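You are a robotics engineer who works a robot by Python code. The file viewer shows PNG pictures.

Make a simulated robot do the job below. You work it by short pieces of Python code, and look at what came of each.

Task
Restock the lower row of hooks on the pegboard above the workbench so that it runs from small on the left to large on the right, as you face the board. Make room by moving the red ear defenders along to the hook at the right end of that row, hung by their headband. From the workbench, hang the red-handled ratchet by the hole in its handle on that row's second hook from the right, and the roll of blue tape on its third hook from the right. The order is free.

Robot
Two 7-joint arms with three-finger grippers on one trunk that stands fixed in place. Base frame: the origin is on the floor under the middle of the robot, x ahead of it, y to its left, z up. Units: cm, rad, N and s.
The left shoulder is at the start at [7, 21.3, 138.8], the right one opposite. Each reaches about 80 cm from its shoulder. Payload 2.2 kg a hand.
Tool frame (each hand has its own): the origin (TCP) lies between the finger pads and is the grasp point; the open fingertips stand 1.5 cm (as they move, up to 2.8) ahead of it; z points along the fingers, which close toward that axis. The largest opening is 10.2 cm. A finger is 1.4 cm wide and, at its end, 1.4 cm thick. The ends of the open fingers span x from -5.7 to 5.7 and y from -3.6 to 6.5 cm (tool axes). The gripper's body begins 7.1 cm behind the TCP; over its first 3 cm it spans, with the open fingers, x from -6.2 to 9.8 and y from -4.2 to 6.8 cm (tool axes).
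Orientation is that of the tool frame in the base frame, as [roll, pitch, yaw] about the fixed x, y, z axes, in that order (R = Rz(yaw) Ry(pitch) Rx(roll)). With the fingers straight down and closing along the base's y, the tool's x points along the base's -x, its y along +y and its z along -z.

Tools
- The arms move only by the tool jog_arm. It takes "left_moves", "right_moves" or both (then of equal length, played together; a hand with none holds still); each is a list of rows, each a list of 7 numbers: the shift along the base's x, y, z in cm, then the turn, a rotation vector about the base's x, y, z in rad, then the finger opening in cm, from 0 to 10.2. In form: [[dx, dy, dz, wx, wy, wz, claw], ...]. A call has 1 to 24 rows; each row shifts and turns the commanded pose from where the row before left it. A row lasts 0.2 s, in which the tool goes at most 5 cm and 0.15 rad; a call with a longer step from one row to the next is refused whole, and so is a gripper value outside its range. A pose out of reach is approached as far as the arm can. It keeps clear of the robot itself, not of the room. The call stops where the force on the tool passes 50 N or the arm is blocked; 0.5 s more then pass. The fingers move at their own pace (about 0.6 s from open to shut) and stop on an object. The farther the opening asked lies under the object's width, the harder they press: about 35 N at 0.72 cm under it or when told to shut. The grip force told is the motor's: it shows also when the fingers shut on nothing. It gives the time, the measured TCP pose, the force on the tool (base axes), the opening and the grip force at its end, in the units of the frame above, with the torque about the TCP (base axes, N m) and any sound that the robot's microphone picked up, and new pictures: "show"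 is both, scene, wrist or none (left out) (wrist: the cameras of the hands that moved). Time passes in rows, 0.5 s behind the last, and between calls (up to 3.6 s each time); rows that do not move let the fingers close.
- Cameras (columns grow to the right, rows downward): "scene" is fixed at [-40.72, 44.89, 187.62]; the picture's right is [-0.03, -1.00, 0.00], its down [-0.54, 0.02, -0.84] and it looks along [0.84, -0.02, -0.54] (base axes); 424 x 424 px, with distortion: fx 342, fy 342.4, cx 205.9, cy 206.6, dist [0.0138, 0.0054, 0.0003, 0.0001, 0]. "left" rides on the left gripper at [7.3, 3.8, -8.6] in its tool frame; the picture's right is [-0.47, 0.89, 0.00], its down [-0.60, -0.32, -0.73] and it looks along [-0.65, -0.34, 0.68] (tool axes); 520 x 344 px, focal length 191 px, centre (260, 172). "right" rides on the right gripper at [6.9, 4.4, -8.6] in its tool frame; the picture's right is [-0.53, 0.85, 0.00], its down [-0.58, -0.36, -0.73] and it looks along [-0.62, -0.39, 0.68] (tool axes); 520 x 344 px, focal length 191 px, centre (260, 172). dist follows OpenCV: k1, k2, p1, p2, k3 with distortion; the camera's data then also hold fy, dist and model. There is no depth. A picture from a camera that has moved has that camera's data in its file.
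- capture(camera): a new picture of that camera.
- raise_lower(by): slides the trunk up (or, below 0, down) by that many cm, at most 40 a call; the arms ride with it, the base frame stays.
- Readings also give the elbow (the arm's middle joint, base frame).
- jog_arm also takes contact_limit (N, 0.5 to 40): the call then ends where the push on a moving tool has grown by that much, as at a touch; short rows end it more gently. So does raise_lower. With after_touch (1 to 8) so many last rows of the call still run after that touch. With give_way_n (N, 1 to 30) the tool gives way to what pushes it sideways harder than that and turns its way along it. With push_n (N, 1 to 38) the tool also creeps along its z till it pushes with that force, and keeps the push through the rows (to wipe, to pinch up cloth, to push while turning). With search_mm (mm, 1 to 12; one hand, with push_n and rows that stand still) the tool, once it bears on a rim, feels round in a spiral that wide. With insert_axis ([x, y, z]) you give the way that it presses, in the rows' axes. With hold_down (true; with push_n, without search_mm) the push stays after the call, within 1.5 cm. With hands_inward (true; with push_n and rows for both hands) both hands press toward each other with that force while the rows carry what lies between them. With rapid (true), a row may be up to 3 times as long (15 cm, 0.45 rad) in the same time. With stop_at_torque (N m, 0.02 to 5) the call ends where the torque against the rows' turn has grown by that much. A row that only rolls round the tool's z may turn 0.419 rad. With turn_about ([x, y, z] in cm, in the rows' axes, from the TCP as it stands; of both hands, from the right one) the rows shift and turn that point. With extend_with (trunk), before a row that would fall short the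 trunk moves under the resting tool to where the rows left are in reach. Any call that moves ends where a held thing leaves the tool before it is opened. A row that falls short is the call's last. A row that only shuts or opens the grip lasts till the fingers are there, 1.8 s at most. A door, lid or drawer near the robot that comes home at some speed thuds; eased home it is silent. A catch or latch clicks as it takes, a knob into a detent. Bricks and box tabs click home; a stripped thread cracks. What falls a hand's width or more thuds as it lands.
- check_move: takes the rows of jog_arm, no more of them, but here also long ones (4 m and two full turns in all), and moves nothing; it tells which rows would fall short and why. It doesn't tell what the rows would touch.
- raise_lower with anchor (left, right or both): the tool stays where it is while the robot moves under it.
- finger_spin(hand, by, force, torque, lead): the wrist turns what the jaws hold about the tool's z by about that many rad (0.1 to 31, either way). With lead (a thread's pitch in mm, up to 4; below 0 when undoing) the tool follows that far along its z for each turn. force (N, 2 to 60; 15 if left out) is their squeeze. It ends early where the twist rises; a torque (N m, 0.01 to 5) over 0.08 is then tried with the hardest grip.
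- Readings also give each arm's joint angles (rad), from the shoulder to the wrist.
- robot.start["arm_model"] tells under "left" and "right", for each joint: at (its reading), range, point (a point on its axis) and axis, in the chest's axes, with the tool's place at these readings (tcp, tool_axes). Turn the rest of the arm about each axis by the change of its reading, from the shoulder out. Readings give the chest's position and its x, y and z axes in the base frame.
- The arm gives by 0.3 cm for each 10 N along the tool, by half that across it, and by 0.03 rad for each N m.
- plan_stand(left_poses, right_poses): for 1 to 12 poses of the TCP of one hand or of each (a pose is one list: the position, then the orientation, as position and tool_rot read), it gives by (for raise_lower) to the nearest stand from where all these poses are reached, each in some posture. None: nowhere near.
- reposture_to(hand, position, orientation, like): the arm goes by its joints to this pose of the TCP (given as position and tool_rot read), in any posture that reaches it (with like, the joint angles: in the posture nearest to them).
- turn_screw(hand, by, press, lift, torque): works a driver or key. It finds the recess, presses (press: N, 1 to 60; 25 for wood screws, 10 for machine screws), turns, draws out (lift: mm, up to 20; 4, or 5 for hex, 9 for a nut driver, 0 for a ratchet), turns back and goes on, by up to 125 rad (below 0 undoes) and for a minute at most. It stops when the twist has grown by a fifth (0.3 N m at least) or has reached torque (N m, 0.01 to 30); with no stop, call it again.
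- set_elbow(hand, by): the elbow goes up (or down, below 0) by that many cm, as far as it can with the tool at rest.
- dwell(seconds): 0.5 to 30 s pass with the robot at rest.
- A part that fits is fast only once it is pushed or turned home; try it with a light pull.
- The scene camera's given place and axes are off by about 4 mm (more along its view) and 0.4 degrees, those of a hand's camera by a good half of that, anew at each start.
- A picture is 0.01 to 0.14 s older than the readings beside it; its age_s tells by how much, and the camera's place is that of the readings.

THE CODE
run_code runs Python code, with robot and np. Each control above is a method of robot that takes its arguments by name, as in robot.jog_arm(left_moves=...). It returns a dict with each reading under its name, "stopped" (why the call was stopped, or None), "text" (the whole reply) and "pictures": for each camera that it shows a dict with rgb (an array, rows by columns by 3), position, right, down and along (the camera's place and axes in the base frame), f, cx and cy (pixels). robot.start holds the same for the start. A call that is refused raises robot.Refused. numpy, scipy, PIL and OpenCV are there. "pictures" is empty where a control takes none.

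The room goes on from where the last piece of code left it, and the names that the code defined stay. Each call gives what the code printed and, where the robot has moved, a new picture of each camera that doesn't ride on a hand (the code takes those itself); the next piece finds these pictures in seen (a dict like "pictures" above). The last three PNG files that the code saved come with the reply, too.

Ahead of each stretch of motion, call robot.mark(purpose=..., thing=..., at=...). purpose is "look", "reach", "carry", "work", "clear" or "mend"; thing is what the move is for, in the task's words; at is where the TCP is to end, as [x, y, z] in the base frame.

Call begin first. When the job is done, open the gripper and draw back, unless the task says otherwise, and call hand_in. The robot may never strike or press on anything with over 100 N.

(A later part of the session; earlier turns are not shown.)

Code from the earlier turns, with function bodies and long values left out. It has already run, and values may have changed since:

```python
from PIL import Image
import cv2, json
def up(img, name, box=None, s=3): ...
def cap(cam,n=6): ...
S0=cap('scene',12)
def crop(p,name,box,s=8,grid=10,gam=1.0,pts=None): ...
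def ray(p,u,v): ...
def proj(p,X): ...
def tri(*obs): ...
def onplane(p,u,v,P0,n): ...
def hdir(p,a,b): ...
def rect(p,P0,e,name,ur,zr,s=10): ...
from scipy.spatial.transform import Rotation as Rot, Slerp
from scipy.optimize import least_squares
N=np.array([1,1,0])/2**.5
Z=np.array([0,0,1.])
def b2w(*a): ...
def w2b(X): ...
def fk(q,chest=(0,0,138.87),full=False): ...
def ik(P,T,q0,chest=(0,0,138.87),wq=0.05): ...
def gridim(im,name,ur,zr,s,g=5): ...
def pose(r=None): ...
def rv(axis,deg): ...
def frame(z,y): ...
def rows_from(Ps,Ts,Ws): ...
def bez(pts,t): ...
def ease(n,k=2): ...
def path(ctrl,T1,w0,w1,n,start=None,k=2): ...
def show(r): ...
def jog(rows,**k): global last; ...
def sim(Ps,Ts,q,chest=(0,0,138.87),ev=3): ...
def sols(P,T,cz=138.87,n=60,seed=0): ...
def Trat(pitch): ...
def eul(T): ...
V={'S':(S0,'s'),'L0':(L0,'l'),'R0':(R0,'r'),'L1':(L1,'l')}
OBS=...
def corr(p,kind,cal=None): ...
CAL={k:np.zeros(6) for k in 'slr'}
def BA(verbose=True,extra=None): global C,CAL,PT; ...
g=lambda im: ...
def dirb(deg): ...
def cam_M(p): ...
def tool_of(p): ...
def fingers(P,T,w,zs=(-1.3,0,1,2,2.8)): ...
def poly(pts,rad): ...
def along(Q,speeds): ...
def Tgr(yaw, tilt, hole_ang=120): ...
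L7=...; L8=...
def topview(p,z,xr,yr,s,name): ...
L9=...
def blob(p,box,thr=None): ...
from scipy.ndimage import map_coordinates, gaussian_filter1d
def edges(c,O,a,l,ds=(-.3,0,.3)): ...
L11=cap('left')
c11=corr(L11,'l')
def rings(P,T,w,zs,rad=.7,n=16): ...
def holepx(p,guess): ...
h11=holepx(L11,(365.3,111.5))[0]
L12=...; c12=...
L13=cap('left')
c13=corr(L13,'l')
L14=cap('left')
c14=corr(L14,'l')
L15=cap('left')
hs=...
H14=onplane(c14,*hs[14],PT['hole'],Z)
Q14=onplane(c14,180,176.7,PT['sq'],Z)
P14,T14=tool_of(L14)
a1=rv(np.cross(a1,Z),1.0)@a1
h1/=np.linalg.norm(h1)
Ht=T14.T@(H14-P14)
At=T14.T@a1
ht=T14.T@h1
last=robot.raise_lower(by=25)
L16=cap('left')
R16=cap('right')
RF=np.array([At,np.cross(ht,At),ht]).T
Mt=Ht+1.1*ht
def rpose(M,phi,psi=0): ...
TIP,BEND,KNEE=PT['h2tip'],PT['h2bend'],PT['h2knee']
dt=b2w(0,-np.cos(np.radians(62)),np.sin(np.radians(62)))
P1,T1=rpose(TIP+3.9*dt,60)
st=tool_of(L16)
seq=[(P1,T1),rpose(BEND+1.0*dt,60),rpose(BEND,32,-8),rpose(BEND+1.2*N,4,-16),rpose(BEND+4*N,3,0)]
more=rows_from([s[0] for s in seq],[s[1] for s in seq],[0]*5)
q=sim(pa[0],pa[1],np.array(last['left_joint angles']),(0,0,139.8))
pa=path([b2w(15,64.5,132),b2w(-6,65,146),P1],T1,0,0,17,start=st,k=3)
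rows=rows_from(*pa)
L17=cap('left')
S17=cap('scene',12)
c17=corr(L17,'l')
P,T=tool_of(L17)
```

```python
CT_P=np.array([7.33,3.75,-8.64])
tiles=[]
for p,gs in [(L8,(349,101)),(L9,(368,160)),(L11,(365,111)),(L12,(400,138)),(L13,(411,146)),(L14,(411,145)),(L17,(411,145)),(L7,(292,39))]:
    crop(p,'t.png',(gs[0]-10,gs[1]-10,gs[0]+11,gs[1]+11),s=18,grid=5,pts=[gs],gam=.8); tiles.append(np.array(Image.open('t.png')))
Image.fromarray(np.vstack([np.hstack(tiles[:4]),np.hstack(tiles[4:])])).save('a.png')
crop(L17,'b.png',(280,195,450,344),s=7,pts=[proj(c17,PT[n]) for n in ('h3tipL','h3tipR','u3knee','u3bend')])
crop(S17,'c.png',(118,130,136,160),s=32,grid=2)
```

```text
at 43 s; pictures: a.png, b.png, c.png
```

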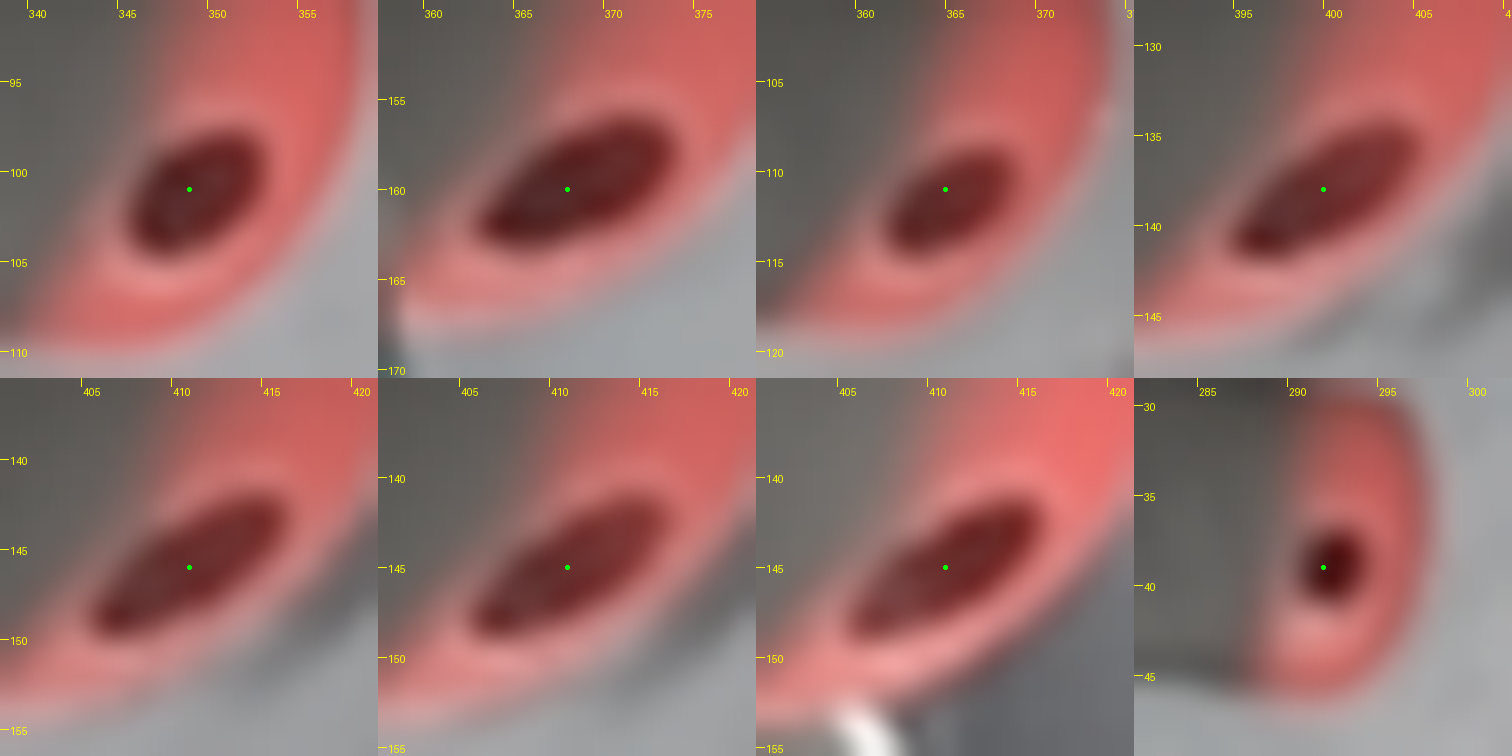

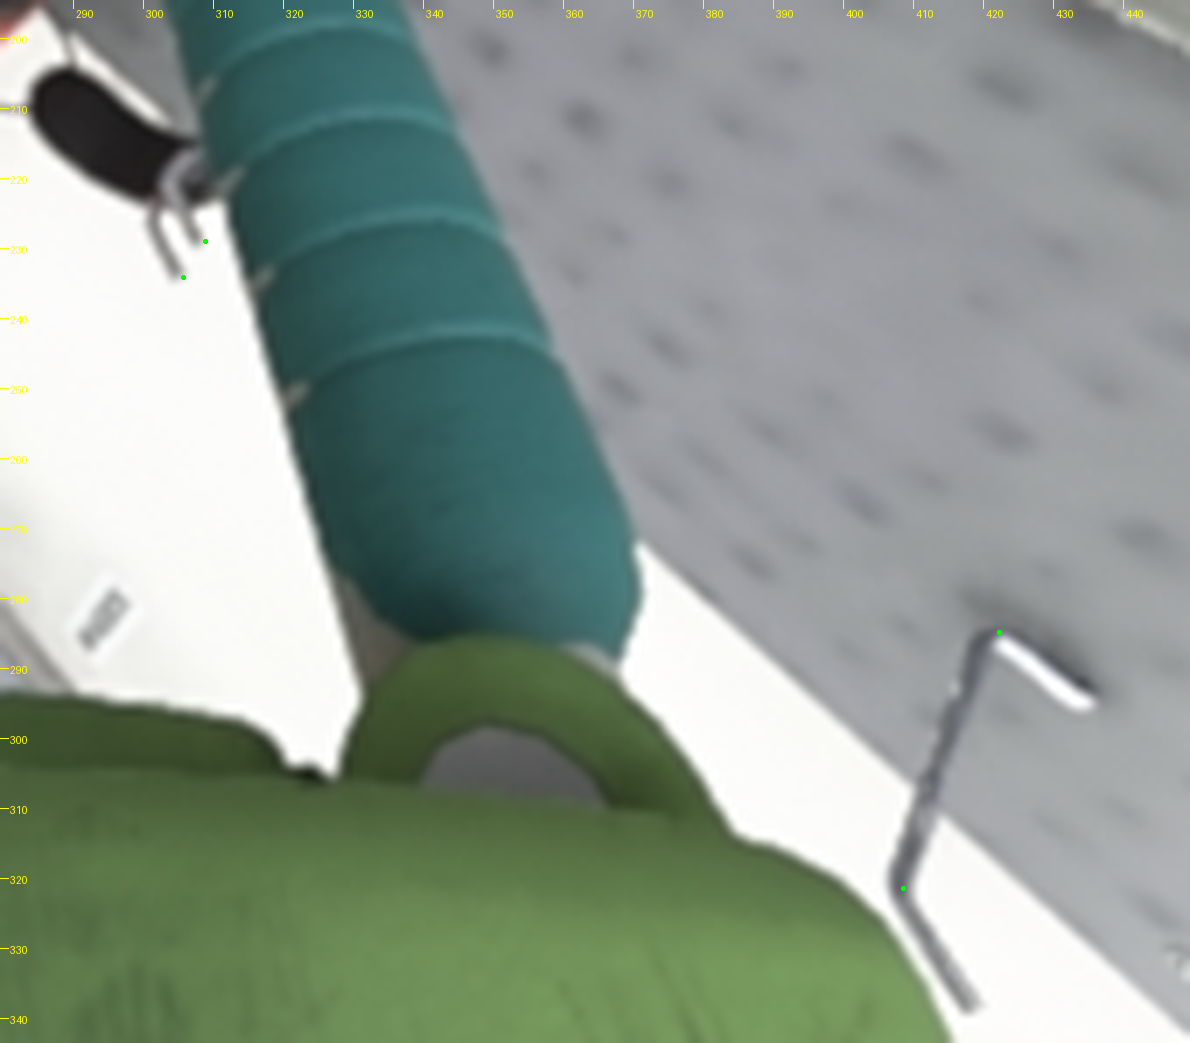

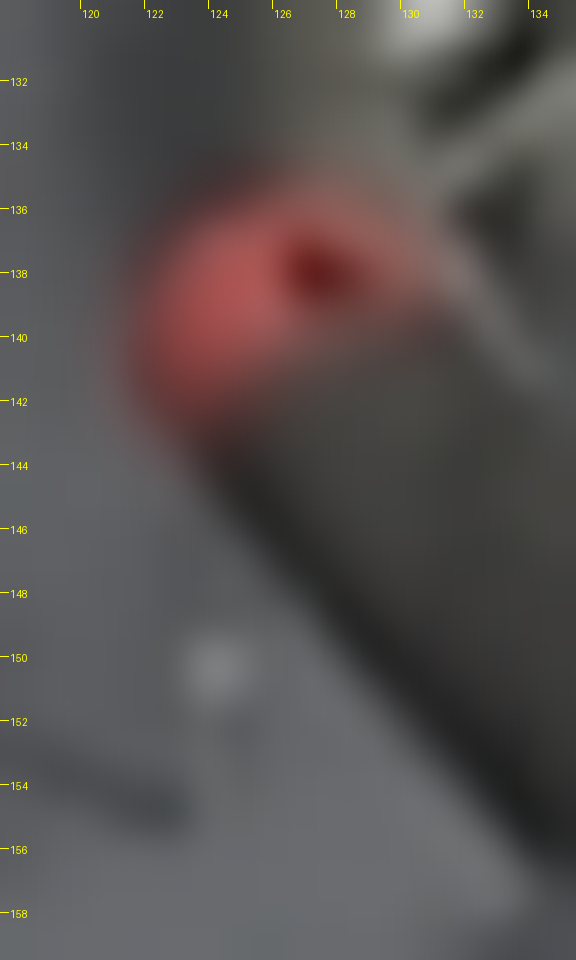

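```python
for k,p in [('L11',L11),('L12',L12),('L13',L13),('L14',L14),('L17',L17)]: V[k]=(p,'l')
OBS['hole']['L8']=(349.4,101.2); OBS['hole']['L9']=(368.4,159.8); OBS['hole']['L7']=(292.5,38.9)
OBS['holeB']={'L11':(365.3,111.6),'L12':(400.2,138.1),'L13':(411.0,145.8)}
OBS['holeC']={'L14':(411.1,145.0)}; OBS['holeD']={'L17':(411.0,145.1),'S':(127.5,137.95)}
OBS['sqB']={'L11':(209.5,104),'L13':(180.8,178)}; OBS['sqC']={'L14':(180,176.7)}
OBS['h2tip']['L17']=(372.7,110.9); OBS['h2tip']['S']=(124.3,150.35); OBS['h2bend']['L17']=(360.5,100.7); OBS['h2knee']['L17']=(386.3,85)
OBS['h3tipL']['L17']=(307.8,228.7); OBS['h3tipR']['L17']=(305,233.6); OBS['u3knee']['L17']=(421,285.5); OBS['u3bend']['L17']=(408,321.3)
OBS['spot']['L11']=(146.5,117.5); OBS['spot4']['L11']=(378.5,121); OBS['spot']['L12']=(109,179.5); OBS['spot']['L13']=(104,189.7)
def BA2(verbose):
    global CAL,PT,C
    names=list(OBS); X0=[]
    for n in names:
        if n in PT: X0.append(PT[n])
        elif n.startswith('holeD'): P,T=tool_of(L17); X0.append(P+T@Ht)
        elif n.startswith(('hole','sq')):
            v,uv=list(OBS[n].items())[0]; X0.append(onplane(corr(*V[v]),*uv,PT[n[:-1]],Z))
        else: X0.append(tri(*[(corr(*V[v]),*uv) for v,uv in OBS[n].items()])[0])
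    sg={'s':np.r_[.3,.3,.5,[np.radians(.35)]*3],'l':np.r_[.15,.15,.2,[np.radians(.2)]*3],'r':np.r_[.15,.15,.2,[np.radians(.2)]*3]}
    vs=[v for v in V if v!='S']; n0=18+6*len(vs); sv=np.r_[[.065]*3,[np.radians(.1)]*3]
    def cams(x):
        cal={k:x[6*i:6*i+6]*sg[k] for i,k in enumerate('slr')}; cs={'S':corr(S0,'s',cal)}
        for i,v in enumerate(vs): k=V[v][1]; cs[v]=corr(V[v][0],k,{k:cal[k]+x[18+6*i:24+6*i]*sv})
        return cal,cs
    def f(x):
        cal,cs=cams(x); r=[x[:n0]]; P={n:x[n0+3*i:n0+3+3*i] for i,n in enumerate(names)}
        for n in names:
            s=1.0 if n.startswith(('spot','head','collar')) or 'knee' in n or 'bend' in n else .45
            for v,uv in OBS[n].items(): r.append((proj(cs[v],P[n])-uv)/(s*(.45 if v=='S' else 1)))
        b={n:w2b(P[n]) for n in P}; d=lambda a,c:np.linalg.norm(P[a]-P[c])
        r.append([(P['spot'][2]-P[k][2])/.03 for k in('spot2','spot3','spot4')]+[(P[k][2]-P[k+j][2])/.02 for k in('hole','sq') for j in 'BC']+[(d('hole','sq')-d('hole'+j,'sq'+j))/.02 for j in 'BC'])
        r.append([(np.linalg.norm(P['holeC']-cs['L14']['position'])-np.linalg.norm(P['holeD']-cs['L17']['position']))/.04])
        r.append([(b['h2tip'][0]-b['h2bend'][0])/.02,(b['h2knee'][0]-b['h2bend'][0])/.05,(b['h1tip'][0]-b['h1bend'][0])/.02,(b['h1knee'][0]-b['h1bend'][0])/.05,(b['h1knee'][2]-b['h2knee'][2])/.08])
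        return np.concatenate(r)
    s=least_squares(f,np.r_[np.zeros(n0),np.ravel(X0)],max_nfev=15)
    CAL,C=cams(s.x); PT={n:s.x[n0+3*i:n0+3+3*i] for i,n in enumerate(names)}
    for k in CAL: print(k,CAL[k][:3],np.degrees(CAL[k][3:]))
    print('chi2',2*s.cost,len(s.fun)-len(s.x))
    for n in names:
        if any(n.startswith(x) for x in verbose): print(n,PT[n],'uwz',w2b(PT[n]),{v:np.round(proj(C[v],PT[n])-uv,1).tolist() for v,uv in OBS[n].items()})
    cov=np.linalg.inv(s.jac.T@s.jac); i,j=n0+3*names.index('holeD'),n0+3*names.index('h2tip'); J=np.zeros((3,len(s.x))); J[:,i:i+3]=np.eye(3); J[:,j:j+3]=-np.eye(3); J=(T1@RF).T@J
    print('sd a,l,h',np.sqrt(np.diag(J@cov@J.T)))
BA2(['hole','h2','h1','sq','spot','tape'])
print('tip - hole top in (a,l,h)',(T1@RF).T@(PT['h2tip']-PT['holeD']), 'l=',w2b((T1@RF)[:,1]))
print('view offset',w2b(C['L17']['position']-corr(L17,'l')['position']))
```

```text
s [-0.16  0.13 -0.07] [-0.11  0.35 -0.06]
l [-0.17 -0.12  0.19] [ 0.09  0.04 -0.06]
r [0.08 0.07 0.02] [-0.19  0.15  0.15]
chi2 51.69107344707482 132
spot [58.01 21.19 90.03] uwz [26.03 56.   90.03] {'S': [-0.4, 0.1], 'L0': [0.3, -0.2], 'R0': [0.3, 0.3], 'L7': [0.0, -0.2], 'L8': [0.1, 0.1], 'L11': [0.1, -0.1], 'L12': [-0.0, 0.6], 'L13': [-0.1, 0.2]}
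spot2 [32.52 29.4  90.03] uwz [ 2.21 43.78 90.03] {'S': [0.0, 0.1], 'L0': [0.4, 0.4]}
spot3 [35.01  9.09 90.03] uwz [18.33 31.19 90.03] {'S': [-0.1, 0.4], 'L0': [0.3, -0.2], 'L7': [0.7, 0.3]}
hole [76.18 27.   92.4 ] uwz [34.78 72.96 92.4 ] {'S': [0.1, -0.1], 'L0': [0.3, 0.3], 'R0': [0.1, 0.2], 'L7': [0.0, 0.1], 'L8': [0.1, -0.1], 'L9': [-0.1, -0.1]}
tape [33.57 22.58 92.63] uwz [ 7.77 39.71 92.63] {'S': [-0.0, -0.0], 'L0': [-0.2, 0.0]}
h2tip [ 53.62  65.73 146.94] uwz [ -8.56  84.39 146.94] {'S': [0.0, 0.0], 'L1': [-0.2, -0.2], 'L6': [-0.1, 0.3], 'L17': [-0.0, -0.2]}
h2bend [ 54.22  66.32 145.25] uwz [ -8.56  85.24 145.25] {'S': [0.0, 0.1], 'L1': [0.4, -0.3], 'L3': [-0.4, -0.6], 'L6': [0.4, 0.6], 'L17': [0.4, 0.4]}
h1tip [ 39.24  83.63 146.81] uwz [-31.39  86.88 146.81] {'S': [-0.1, -0.1], 'L2': [0.2, -0.0]}
h1bend [ 39.91  84.31 145.1 ] uwz [-31.4   87.84 145.1 ] {'S': [0.5, 0.3], 'L2': [-0.8, 0.0]}
h1knee [ 42.88  87.28 144.91] uwz [-31.4   92.04 144.91] {'S': [0.0, -0.0], 'L2': [0.1, -0.2]}
h1top [ 43.09  87.39 146.72] uwz [-31.33  92.26 146.72] {'S': [0.0, -0.0], 'L2': [0.1, -0.0]}
sq [59.2  25.71 93.16] uwz [23.68 60.04 93.16] {'L7': [-0.0, -0.1], 'L8': [-0.1, -0.0], 'L9': [-0.0, 0.1]}
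spot4 [86.77 24.98 90.03] uwz [43.69 79.02 90.03] {'L7': [0.5, -0.2], 'L8': [-0.7, 0.6], 'L9': [0.1, -0.5], 'L11': [0.2, -0.1]}
h2knee [ 58.96  71.07 144.89] uwz [ -8.57  91.94 144.89] {'S': [-0.2, -0.2], 'L1': [-0.2, -0.3], 'L3': [-0.3, 1.1], 'L4': [-0.2, -0.1], 'L6': [0.1, -0.9], 'L17': [-0.1, -0.1]}
holeB [81.28 27.   92.4 ] uwz [38.38 76.57 92.4 ] {'L11': [-0.2, -0.2], 'L12': [0.0, 0.0], 'L13': [0.1, 0.1]}
holeC [81.19 26.86 92.41] uwz [38.42 76.4  92.41] {'L14': [-0.1, -0.1]}
holeD [ 52.11  64.01 151.34] uwz [ -8.41  82.11 151.34] {'L17': [0.1, -0.0], 'S': [0.1, 0.1]}
sqB [64.31 25.54 93.16] uwz [27.41 63.54 93.16] {'L11': [-0.2, 0.1], 'L13': [0.1, -0.1]}
sqC [64.23 25.36 93.16] uwz [27.49 63.34 93.16] {'L14': [0.1, -0.0]}
sd a,l,h [0.1  0.07 0.09]
tip - hole top in (a,l,h) [-0.23 -0.14  4.96] l= [ 1. -0.  0.]
view offset [-0.03  0.02  0.03]
at 43 s; pictures: none, as the robot has not moved
```

```python
AX=T1@RF
# work in the commanded frame: hole top and hook relative to the present commanded pose
P,T=tool_of(L17); off=P1-P
Ht=T1.T@(PT['holeD']+off-P1); Mt=Ht+1.1*ht
TIP,BEND,KNEE=[PT[n]+off for n in ('h2tip','h2bend','h2knee')]; print(Ht,w2b(off))
def row(v,w=0): return [*map(float,v),0,0,0,w]
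rows=[row(AX@[-.12,-.07,.7]),row(AX@[-.11,-.07,.8]),row(AX@[0,0,.55]),row(AX@[0,0,.3])]+[row(AX@[0,0,.11])]*11
robot.mark(purpose='carry',thing='red-handled ratchet',at=list(map(float,seq[-1][0])))
jog(rows,contact_limit=1.5)
def look(n=6):
    global LL,SS
    LL=cap('left',n); SS=cap('scene',n); c=corr(LL,'l'); P,T=tool_of(LL); A=T@RF
    print('TCP',w2b(P),'hole px',holepx(LL,(411,145)),'tip rel',A.T@(PT['h2tip']-P-T@Ht),'bend rel',A.T@(PT['h2bend']-P-T@Ht),'pitch',np.degrees(np.arcsin(-A[2,2])))
    F=np.array(last.get('left_mean force',last['left_force']))+[0,0,1.95]; print('contact F(a,l,h)',A.T@F,'M(a,l,h)',A.T@np.array(last['left_torque']))
    crop(LL,'a.png',(140,70,460,200),s=4,grid=20)
    crop(LL,'b.png',(360,85,450,175),s=11,pts=[proj(c,x) for x in (PT['h2tip'],PT['h2bend'],PT['h2knee'])]+[(411,145.1)])
    crop(SS,'c.png',(100,125,160,185),s=14,pts=[proj(C['S'],x) for x in (PT['h2tip'],PT['h2bend'])])
look()
```

```text
[-6.49  9.71  3.28] [-0.17 -0.    0.01]
stopped None t 46.3 
TCP [ 45.14  57.88 142.97] uwz [ -9.01  72.85 142.97] 
 x [-0.85 -0.39 -0.34] y [-0.52  0.65  0.56] z [ 0.    0.65 -0.76] 
F(uwz) [-0.35  0.49 -2.  ] M [-0.05  0.01 -0.01] width 2.16 34.6 
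q [1.62, 1.428, -0.942, 1.663, 1.033, -1.787, -0.251] elbow [13.28, 51.01, 141.69] chest [0.02, 0.08, 139.71]
TCP [ -8.98  72.9  142.95] hole px (array([410.91, 145.12]), np.float64(35.921875)) tip rel [-0.12 -0.05  1.28] bend rel [-0.23 -0.06  3.16] pitch 60.18547758947661
contact F(a,l,h) [ 0.4  -0.35  0.29] M(a,l,h) [ 0.   -0.05  0.01]
at 46 s; pictures: scene, a.png, b.png, c.png
```

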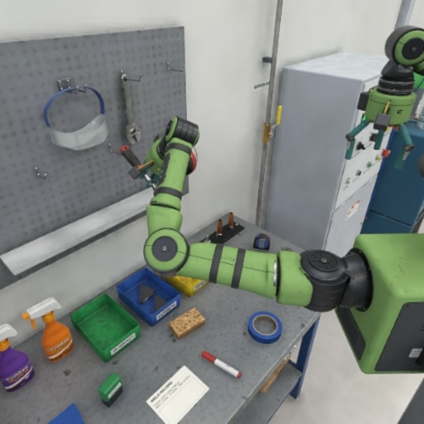

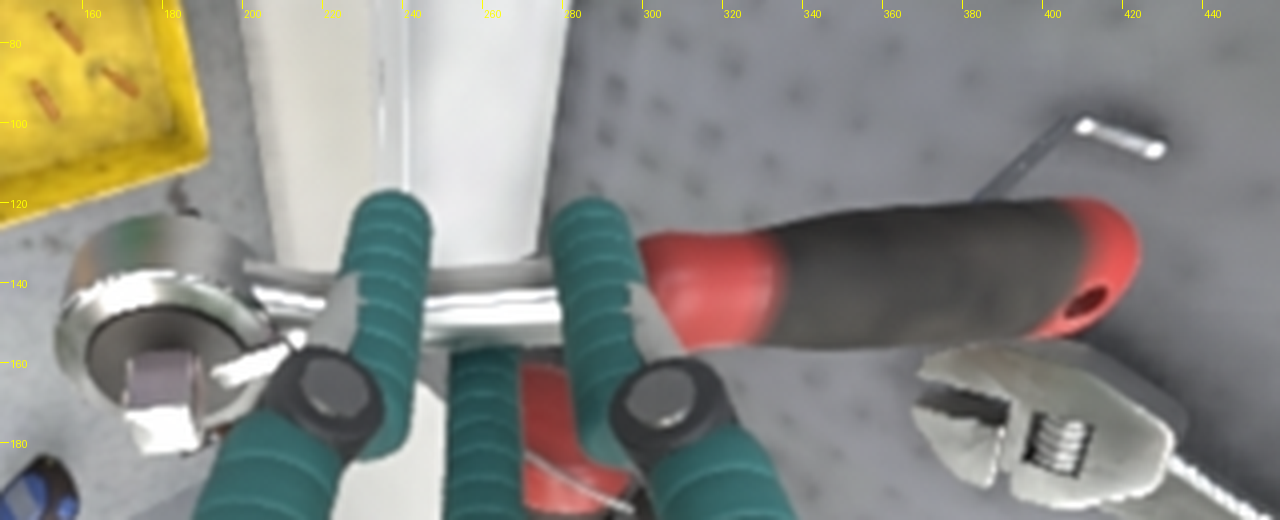

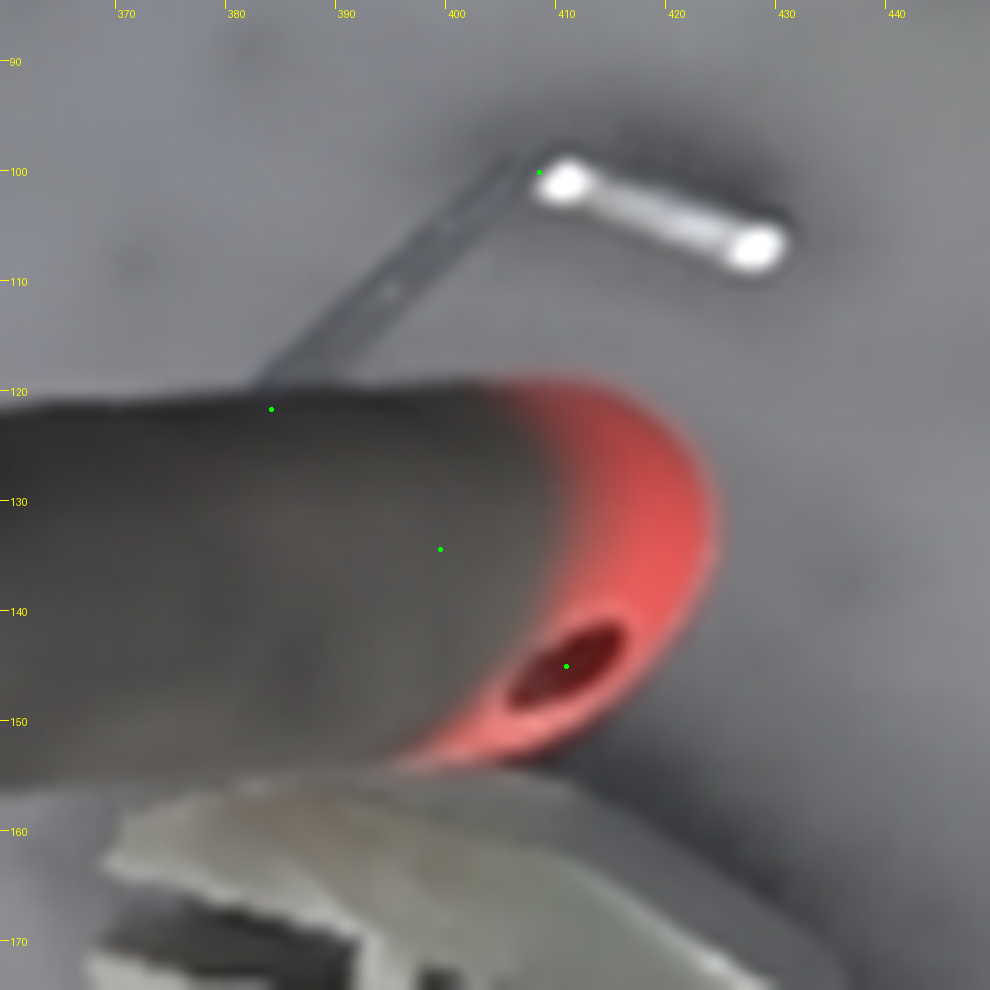

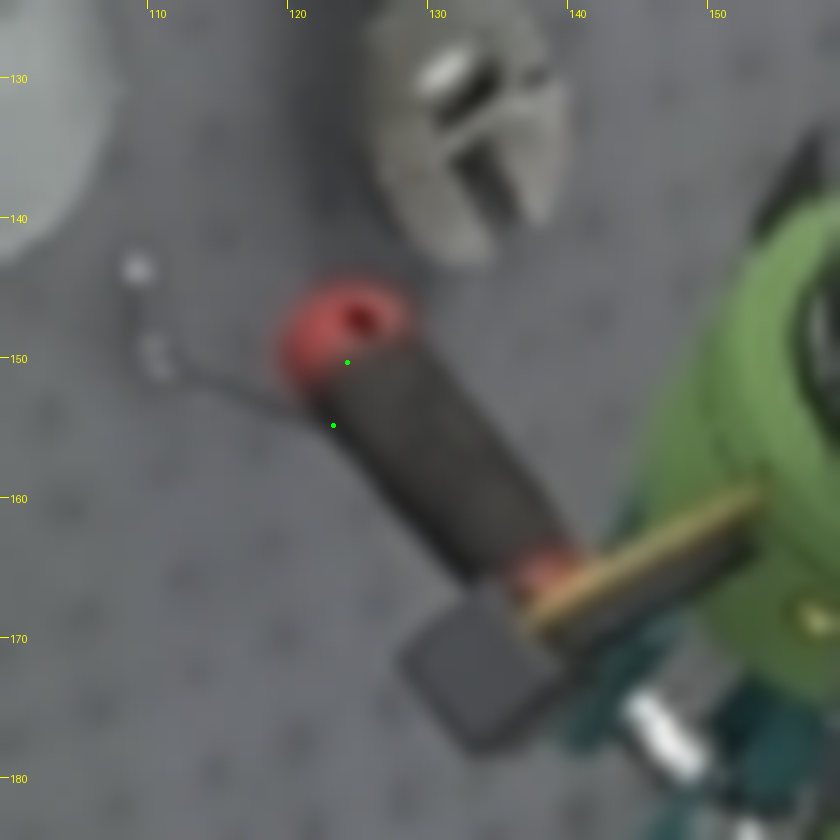

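```python
cmd=(P1+np.sum(np.array(rows)[:,:3],0),T1)
def clear(phi,ba,bh,hd=.95):
    t=np.radians(63-phi); s=np.radians(phi-3); Bp=np.array([ba,bh])
    pts=np.r_[Bp+np.linspace(0,1.8,37)[:,None]*[np.sin(t),-np.cos(t)],Bp+np.linspace(0,3,61)[:,None]*[np.sin(s),np.cos(s)]]
    pol=np.array([[.4,-hd],[.8,-hd+.25],[1.15,-.3],[1.15,.3],[.8,hd-.25],[.4,hd]],np.float32); pol2=np.array([[-.4,-1.2],[-.4,1.2],[-6,1.27],[-6,-1.27]],np.float32)
    return min(-cv2.pointPolygonTest(q*100,(float(x*100),float(y*100)),True)/100 for q in (pol,pol2) for x,y in pts)-.23
tab=[]
for phi in np.arange(60,2,-3):
    bh=1.3*(phi-33)/27 if phi>=33 else -1.3*(33-phi)/27
    bas=np.arange(-.45,0.01,.02); cl=[clear(phi,b,bh) for b in bas]; tab.append((phi,bas[np.argmax(cl)],bh,max(cl)))
print(np.array(tab))
def bpose(phi,ba,bh,psi=0,bl=0):
    _,T0=rpose(BEND,phi); A=T0@RF
    return rpose(BEND-A@[ba,bl,bh],phi,psi)
print('now',AX.T@(BEND-cmd[0]-T1@Mt))
def go(poses,**k):
    global cmd
    ps=[cmd]+poses; rows=rows_from([p[0] for p in ps],[p[1] for p in ps],[0]*len(ps))
    jog(rows,**k)
    if last['stopped'] is None: cmd=ps[-1]
    else: cmd=None
go([bpose(60,-.12,1.95),bpose(60,-.13,1.7),bpose(59,-.14,1.48),bpose(57,-.16,1.27),bpose(54.5,-.18,1.1),bpose(52,-.2,.95),bpose(49.5,-.22,.8),bpose(47,-.24,.68),bpose(45,-.25,.58)],contact_limit=2)
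look()
```

```text
[[60.   -0.05  1.3   0.13]
 [57.   -0.09  1.16  0.07]
 [54.   -0.15  1.01  0.02]
 [51.   -0.19  0.87 -0.02]
 [48.   -0.23  0.72 -0.06]
 [45.   -0.25  0.58 -0.08]
 [42.   -0.27  0.43 -0.1 ]
 [39.   -0.29  0.29 -0.12]
 [36.   -0.29  0.14 -0.12]
 [33.   -0.29  0.   -0.12]
 [30.   -0.29 -0.14 -0.12]
 [27.   -0.29 -0.29 -0.12]
 [24.   -0.27 -0.43 -0.1 ]
 [21.   -0.25 -0.58 -0.08]
 [18.   -0.23 -0.72 -0.06]
 [15.   -0.19 -0.87 -0.03]
 [12.   -0.15 -1.01  0.01]
 [ 9.   -0.11 -1.16  0.06]
 [ 6.   -0.07 -1.3   0.11]
 [ 3.   -0.01 -1.44  0.16]]
now [-0.11 -0.01  2.18]
stopped stopped in row 7 (left hand): the force on the tool changed by as much as was asked; the commanded pose now lies on the row's line, as far along as the tool got t 48.4 
TCP [ 45.78  58.58 140.72] uwz [ -9.05  73.79 140.72] 
 x [-0.85 -0.36 -0.38] y [-0.52  0.59  0.62] z [-0.    0.72 -0.69] 
F(uwz) [ 0.85 -2.26 -4.4 ] M [-0.09 -0.01  0.01] width 2.16 34.4 
q [1.529, 1.517, -0.981, 1.761, 0.997, -1.62, -0.171] elbow [11.02, 51.46, 141.14] chest [-0.0, 0.05, 139.7]
TCP [ -9.07  73.79 140.86] hole px None tip rel [0.08 0.05 0.22] bend rel [-0.21  0.04  2.08] pitch 54.58388042507626
contact F(a,l,h) [-3.26  0.84  0.69] M(a,l,h) [ 0.   -0.09 -0.01]
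at 48 s; pictures: scene, a.png, b.png, c.png
```

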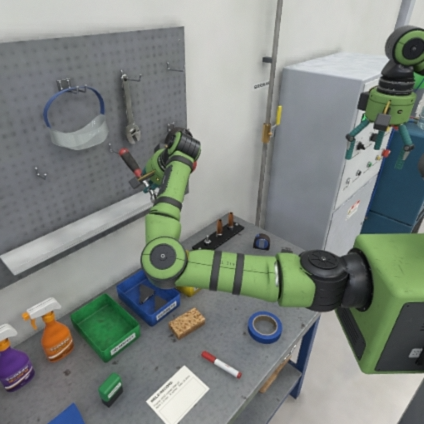

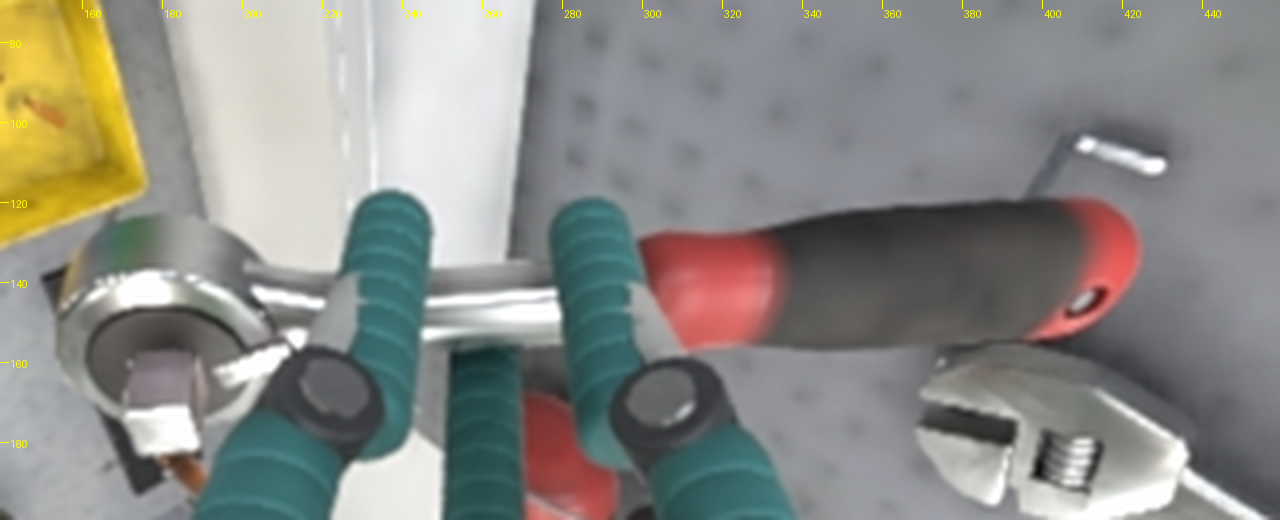

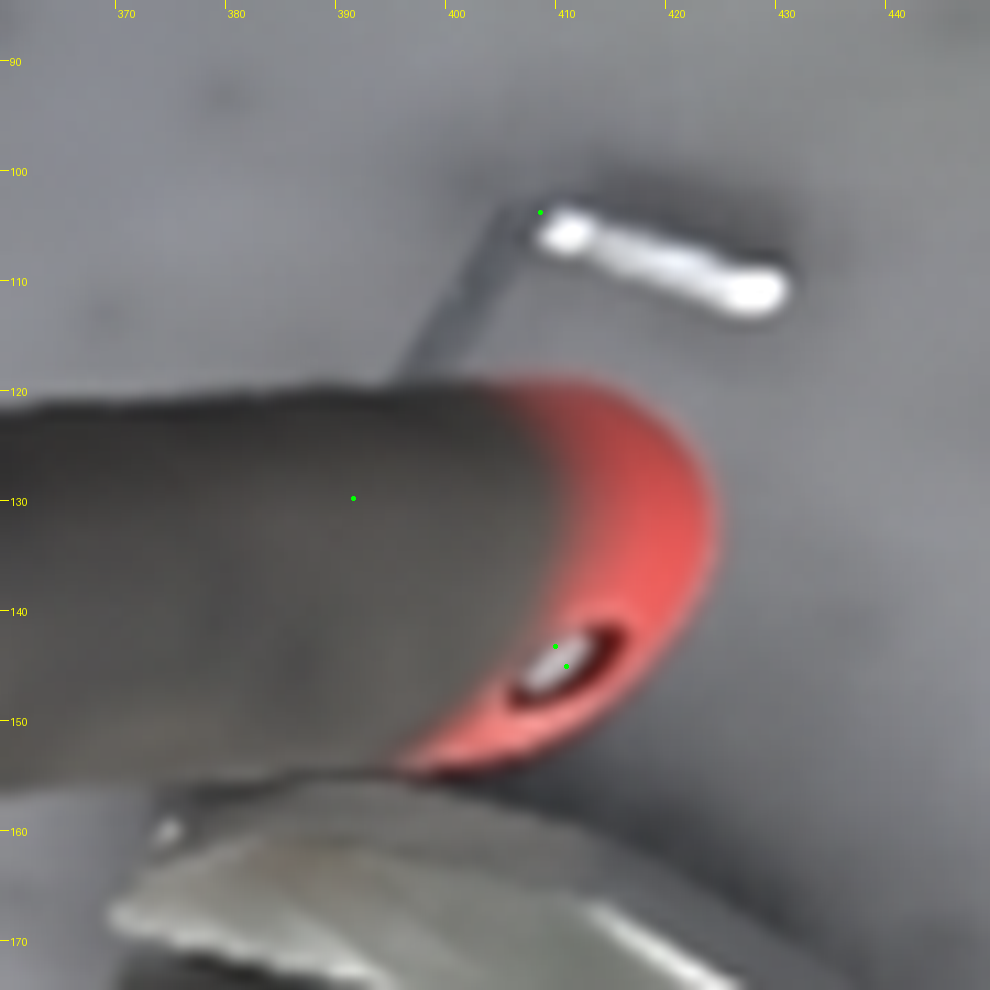

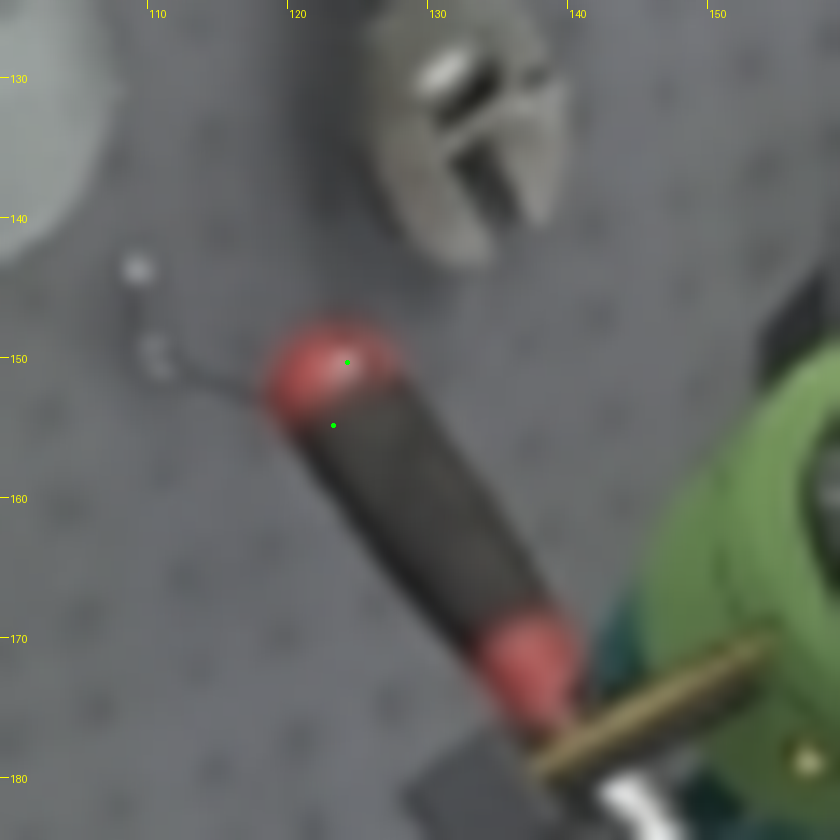

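```python
TIP,BEND,KNEE=[PT[n] for n in ('h2tip','h2bend','h2knee')]
def resync():
    global cmd
    P,T=tool_of(LL); P2,T2=pose(); cmd=((P+P2)/2,Slerp([0,1],Rot.from_matrix([T,T2]))(.5).as_matrix())
    A=cmd[1]@RF; print('bend rel mid',A.T@(BEND-cmd[0]-cmd[1]@Mt),'pitch',np.degrees(np.arcsin(-A[2,2])))
resync()
go([bpose(p,a,h,bl=.03) for p,a,h in [(53.5,-.15,.92),(51.5,-.14,.84),(49.5,-.14,.76),(47.5,-.14,.68),(45.5,-.15,.59),(43.5,-.15,.5),(41.5,-.15,.41)]],contact_limit=4)
look(); resync()
```

```text
bend rel mid [-0.17  0.04  0.92] pitch 54.61030668819429
stopped stopped in row 6 (left hand): the force on the tool changed by as much as was asked; the commanded pose now lies on the row's line, as far along as the tool got t 50.1 
TCP [ 46.16  58.75 139.63] uwz [ -8.9   74.18 139.63] 
 x [-0.85 -0.31 -0.43] y [-0.53  0.5   0.69] z [ 0.    0.81 -0.58] 
F(uwz) [ 1.34 -1.48  0.2 ] M [ 0.13  0.01 -0.04] width 2.16 35.0 
q [1.454, 1.602, -1.037, 1.873, 0.901, -1.445, -0.054] elbow [8.72, 51.94, 140.84] chest [-0.13, -0.02, 139.68]
TCP [ -9.04  74.32 139.67] hole px None tip rel [0.23 0.05 0.62] bend rel [-0.3   0.04  2.42] pitch 46.824272231879476
contact F(a,l,h) [ 0.38  1.36 -2.58] M(a,l,h) [-0.02  0.13  0.04]
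bend rel mid [-0.24 -0.03  1.36] pitch 46.82399178102286
at 50 s; pictures: scene, a.png, b.png, c.png
```

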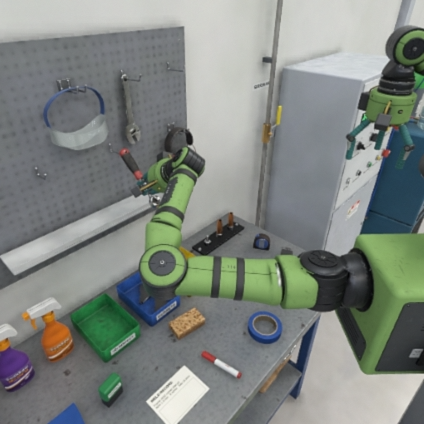

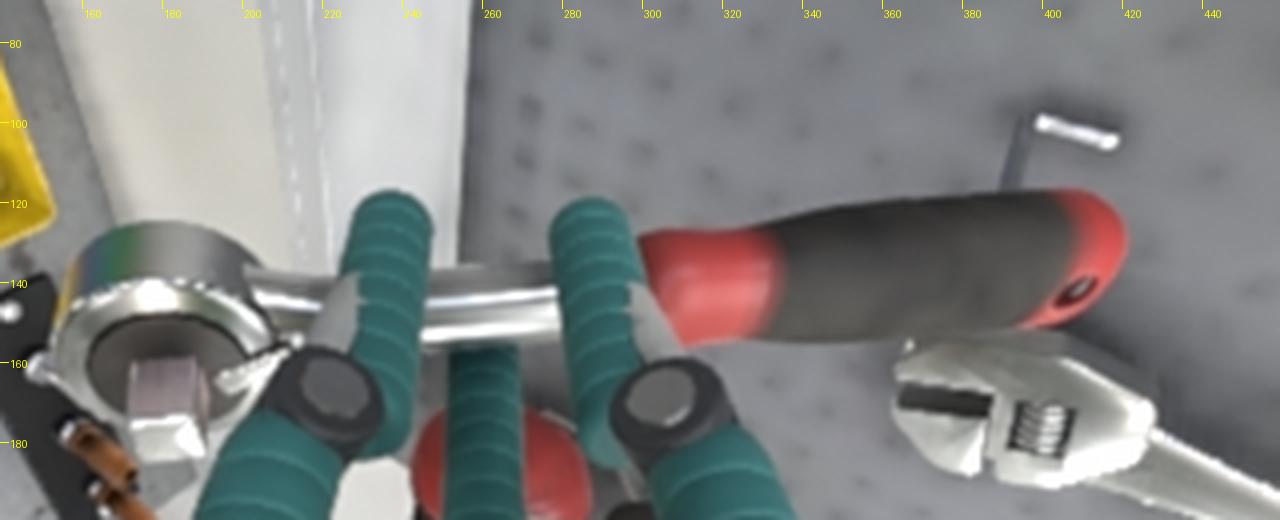

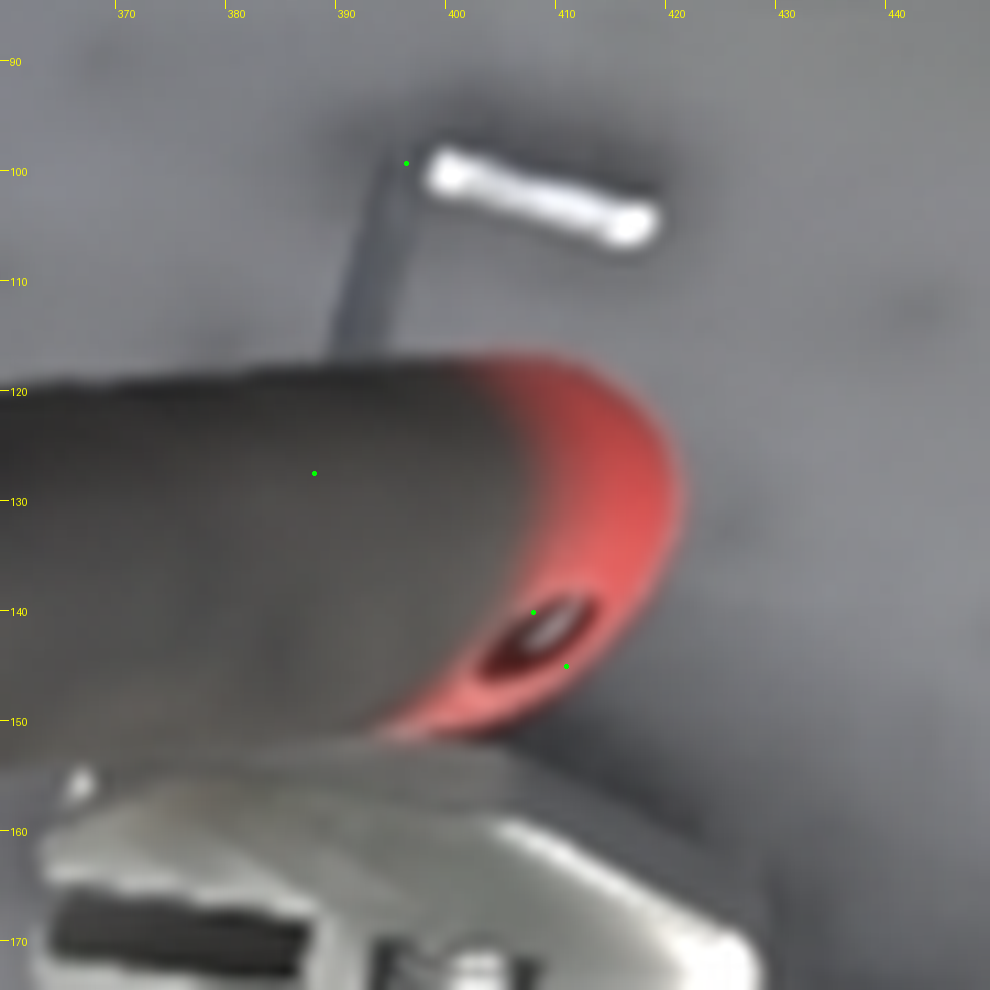

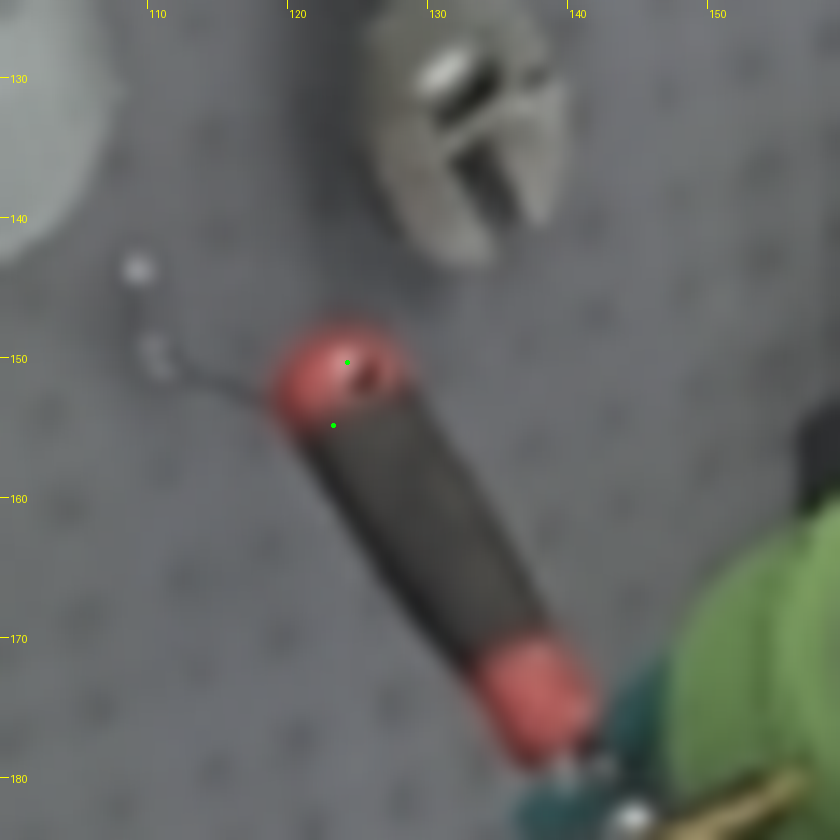

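```python
Ht0,RF0=Ht.copy(),RF.copy(); Gt=Ht0+RF0@[-11.65,0,1.1]; print('grip centre in tool',Gt)
def setpiv(deg,da=0):
    global Ht,RF,Mt,ht,At
    Rr=rv(RF0[:,1],deg); RF=Rr@RF0; Ht=Gt+Rr@(Ht0-Gt)+da*RF[:,0]; At,ht=RF[:,0],RF[:,2]; Mt=Ht+1.1*ht
def toolpx(x):
    P,T=tool_of(L17); return proj(C['L17'],P+T@x)
def redmap(p):
    a=p['rgb'].astype(np.float32); return cv2.GaussianBlur(np.clip((a[...,0]-(a[...,1]+a[...,2])/2)/(a.mean(2)+10),0,.45),(0,0),.8)
def endshift(p,ref=None):
    A=redmap(ref or L17); Bm=redmap(p); ys,xs=np.mgrid[112:160,392:430]
    m=((xs-411)**2+(ys-145)**2>81)&~((xs>408)&(ys>138)); xs,ys=xs[m],ys[m]
    best=min(((np.sum((map_coordinates(Bm,[ys+dy,xs+dx],order=1)-A[ys,xs])**2),dx,dy) for dx in range(-25,26) for dy in range(-25,26)))
    return least_squares(lambda d:map_coordinates(Bm.astype(float),[ys+d[1],xs+d[0]],order=1)-A[ys,xs],np.array(best[1:])+.1,diff_step=None).x
def track():
    d=endshift(LL); b=toolpx(Ht0+RF0@[.6,.6,.8])
    def f(x):
        setpiv(*x); return np.r_[toolpx(Ht+RF@[.6,.6,.8])-b-d,x[1]*6]
    s=least_squares(f,[0.,0.]); setpiv(*s.x); print('end shift px',d,'pivot,slide',s.x,'res',s.fun[:2])
track(); resync()
go([bpose(p,a,h,bl=0) for p,a,h in [(50,-.17,1.0),(52,-.14,.98),(53.5,-.13,.94),(54,-.13,.87),(54,-.13,.8),(54,-.13,.73),(54,-.13,.66),(54,-.13,.66),(54,-.13,.66)]])
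look(); track(); resync()
```

```text
grip centre in tool [-0.42 -0.23  2.12]
end shift px [-2.83 -2.04] pivot,slide [-1.39 -0.03] res [ 0.11 -0.12]
bend rel mid [-0.18 -0.03  1.08] pitch 48.20953357634377
stopped None t 52.0 
TCP [ 45.98  58.71 140.26] uwz [ -9.    74.03 140.26] 
 x [-0.85 -0.35 -0.39] y [-0.52  0.56  0.64] z [-0.    0.75 -0.66] 
F(uwz) [ 0.07 -3.04 -1.6 ] M [0.22 0.02 0.04] width 2.16 34.5 
q [1.491, 1.538, -0.99, 1.789, 0.967, -1.566, -0.141] elbow [10.66, 51.42, 140.93] chest [-0.13, -0.0, 139.68]
TCP [ -9.02  74.08 140.15] hole px (array([409.51, 143.87]), np.float64(45.40625)) tip rel [ 0.23 -0.03 -0.37] bend rel [-0.08 -0.03  1.49] pitch 53.89395790313739
contact F(a,l,h) [-1.86 -0.02 -1.96] M(a,l,h) [ 0.04  0.22 -0.02]
end shift px [-1.45 -0.71] pivot,slide [-0.55 -0.04] res [ 0.13 -0.14]
bend rel mid [-0.09 -0.02  0.63] pitch 52.99856693307612
at 52 s; pictures: scene, a.png, b.png, c.png
```

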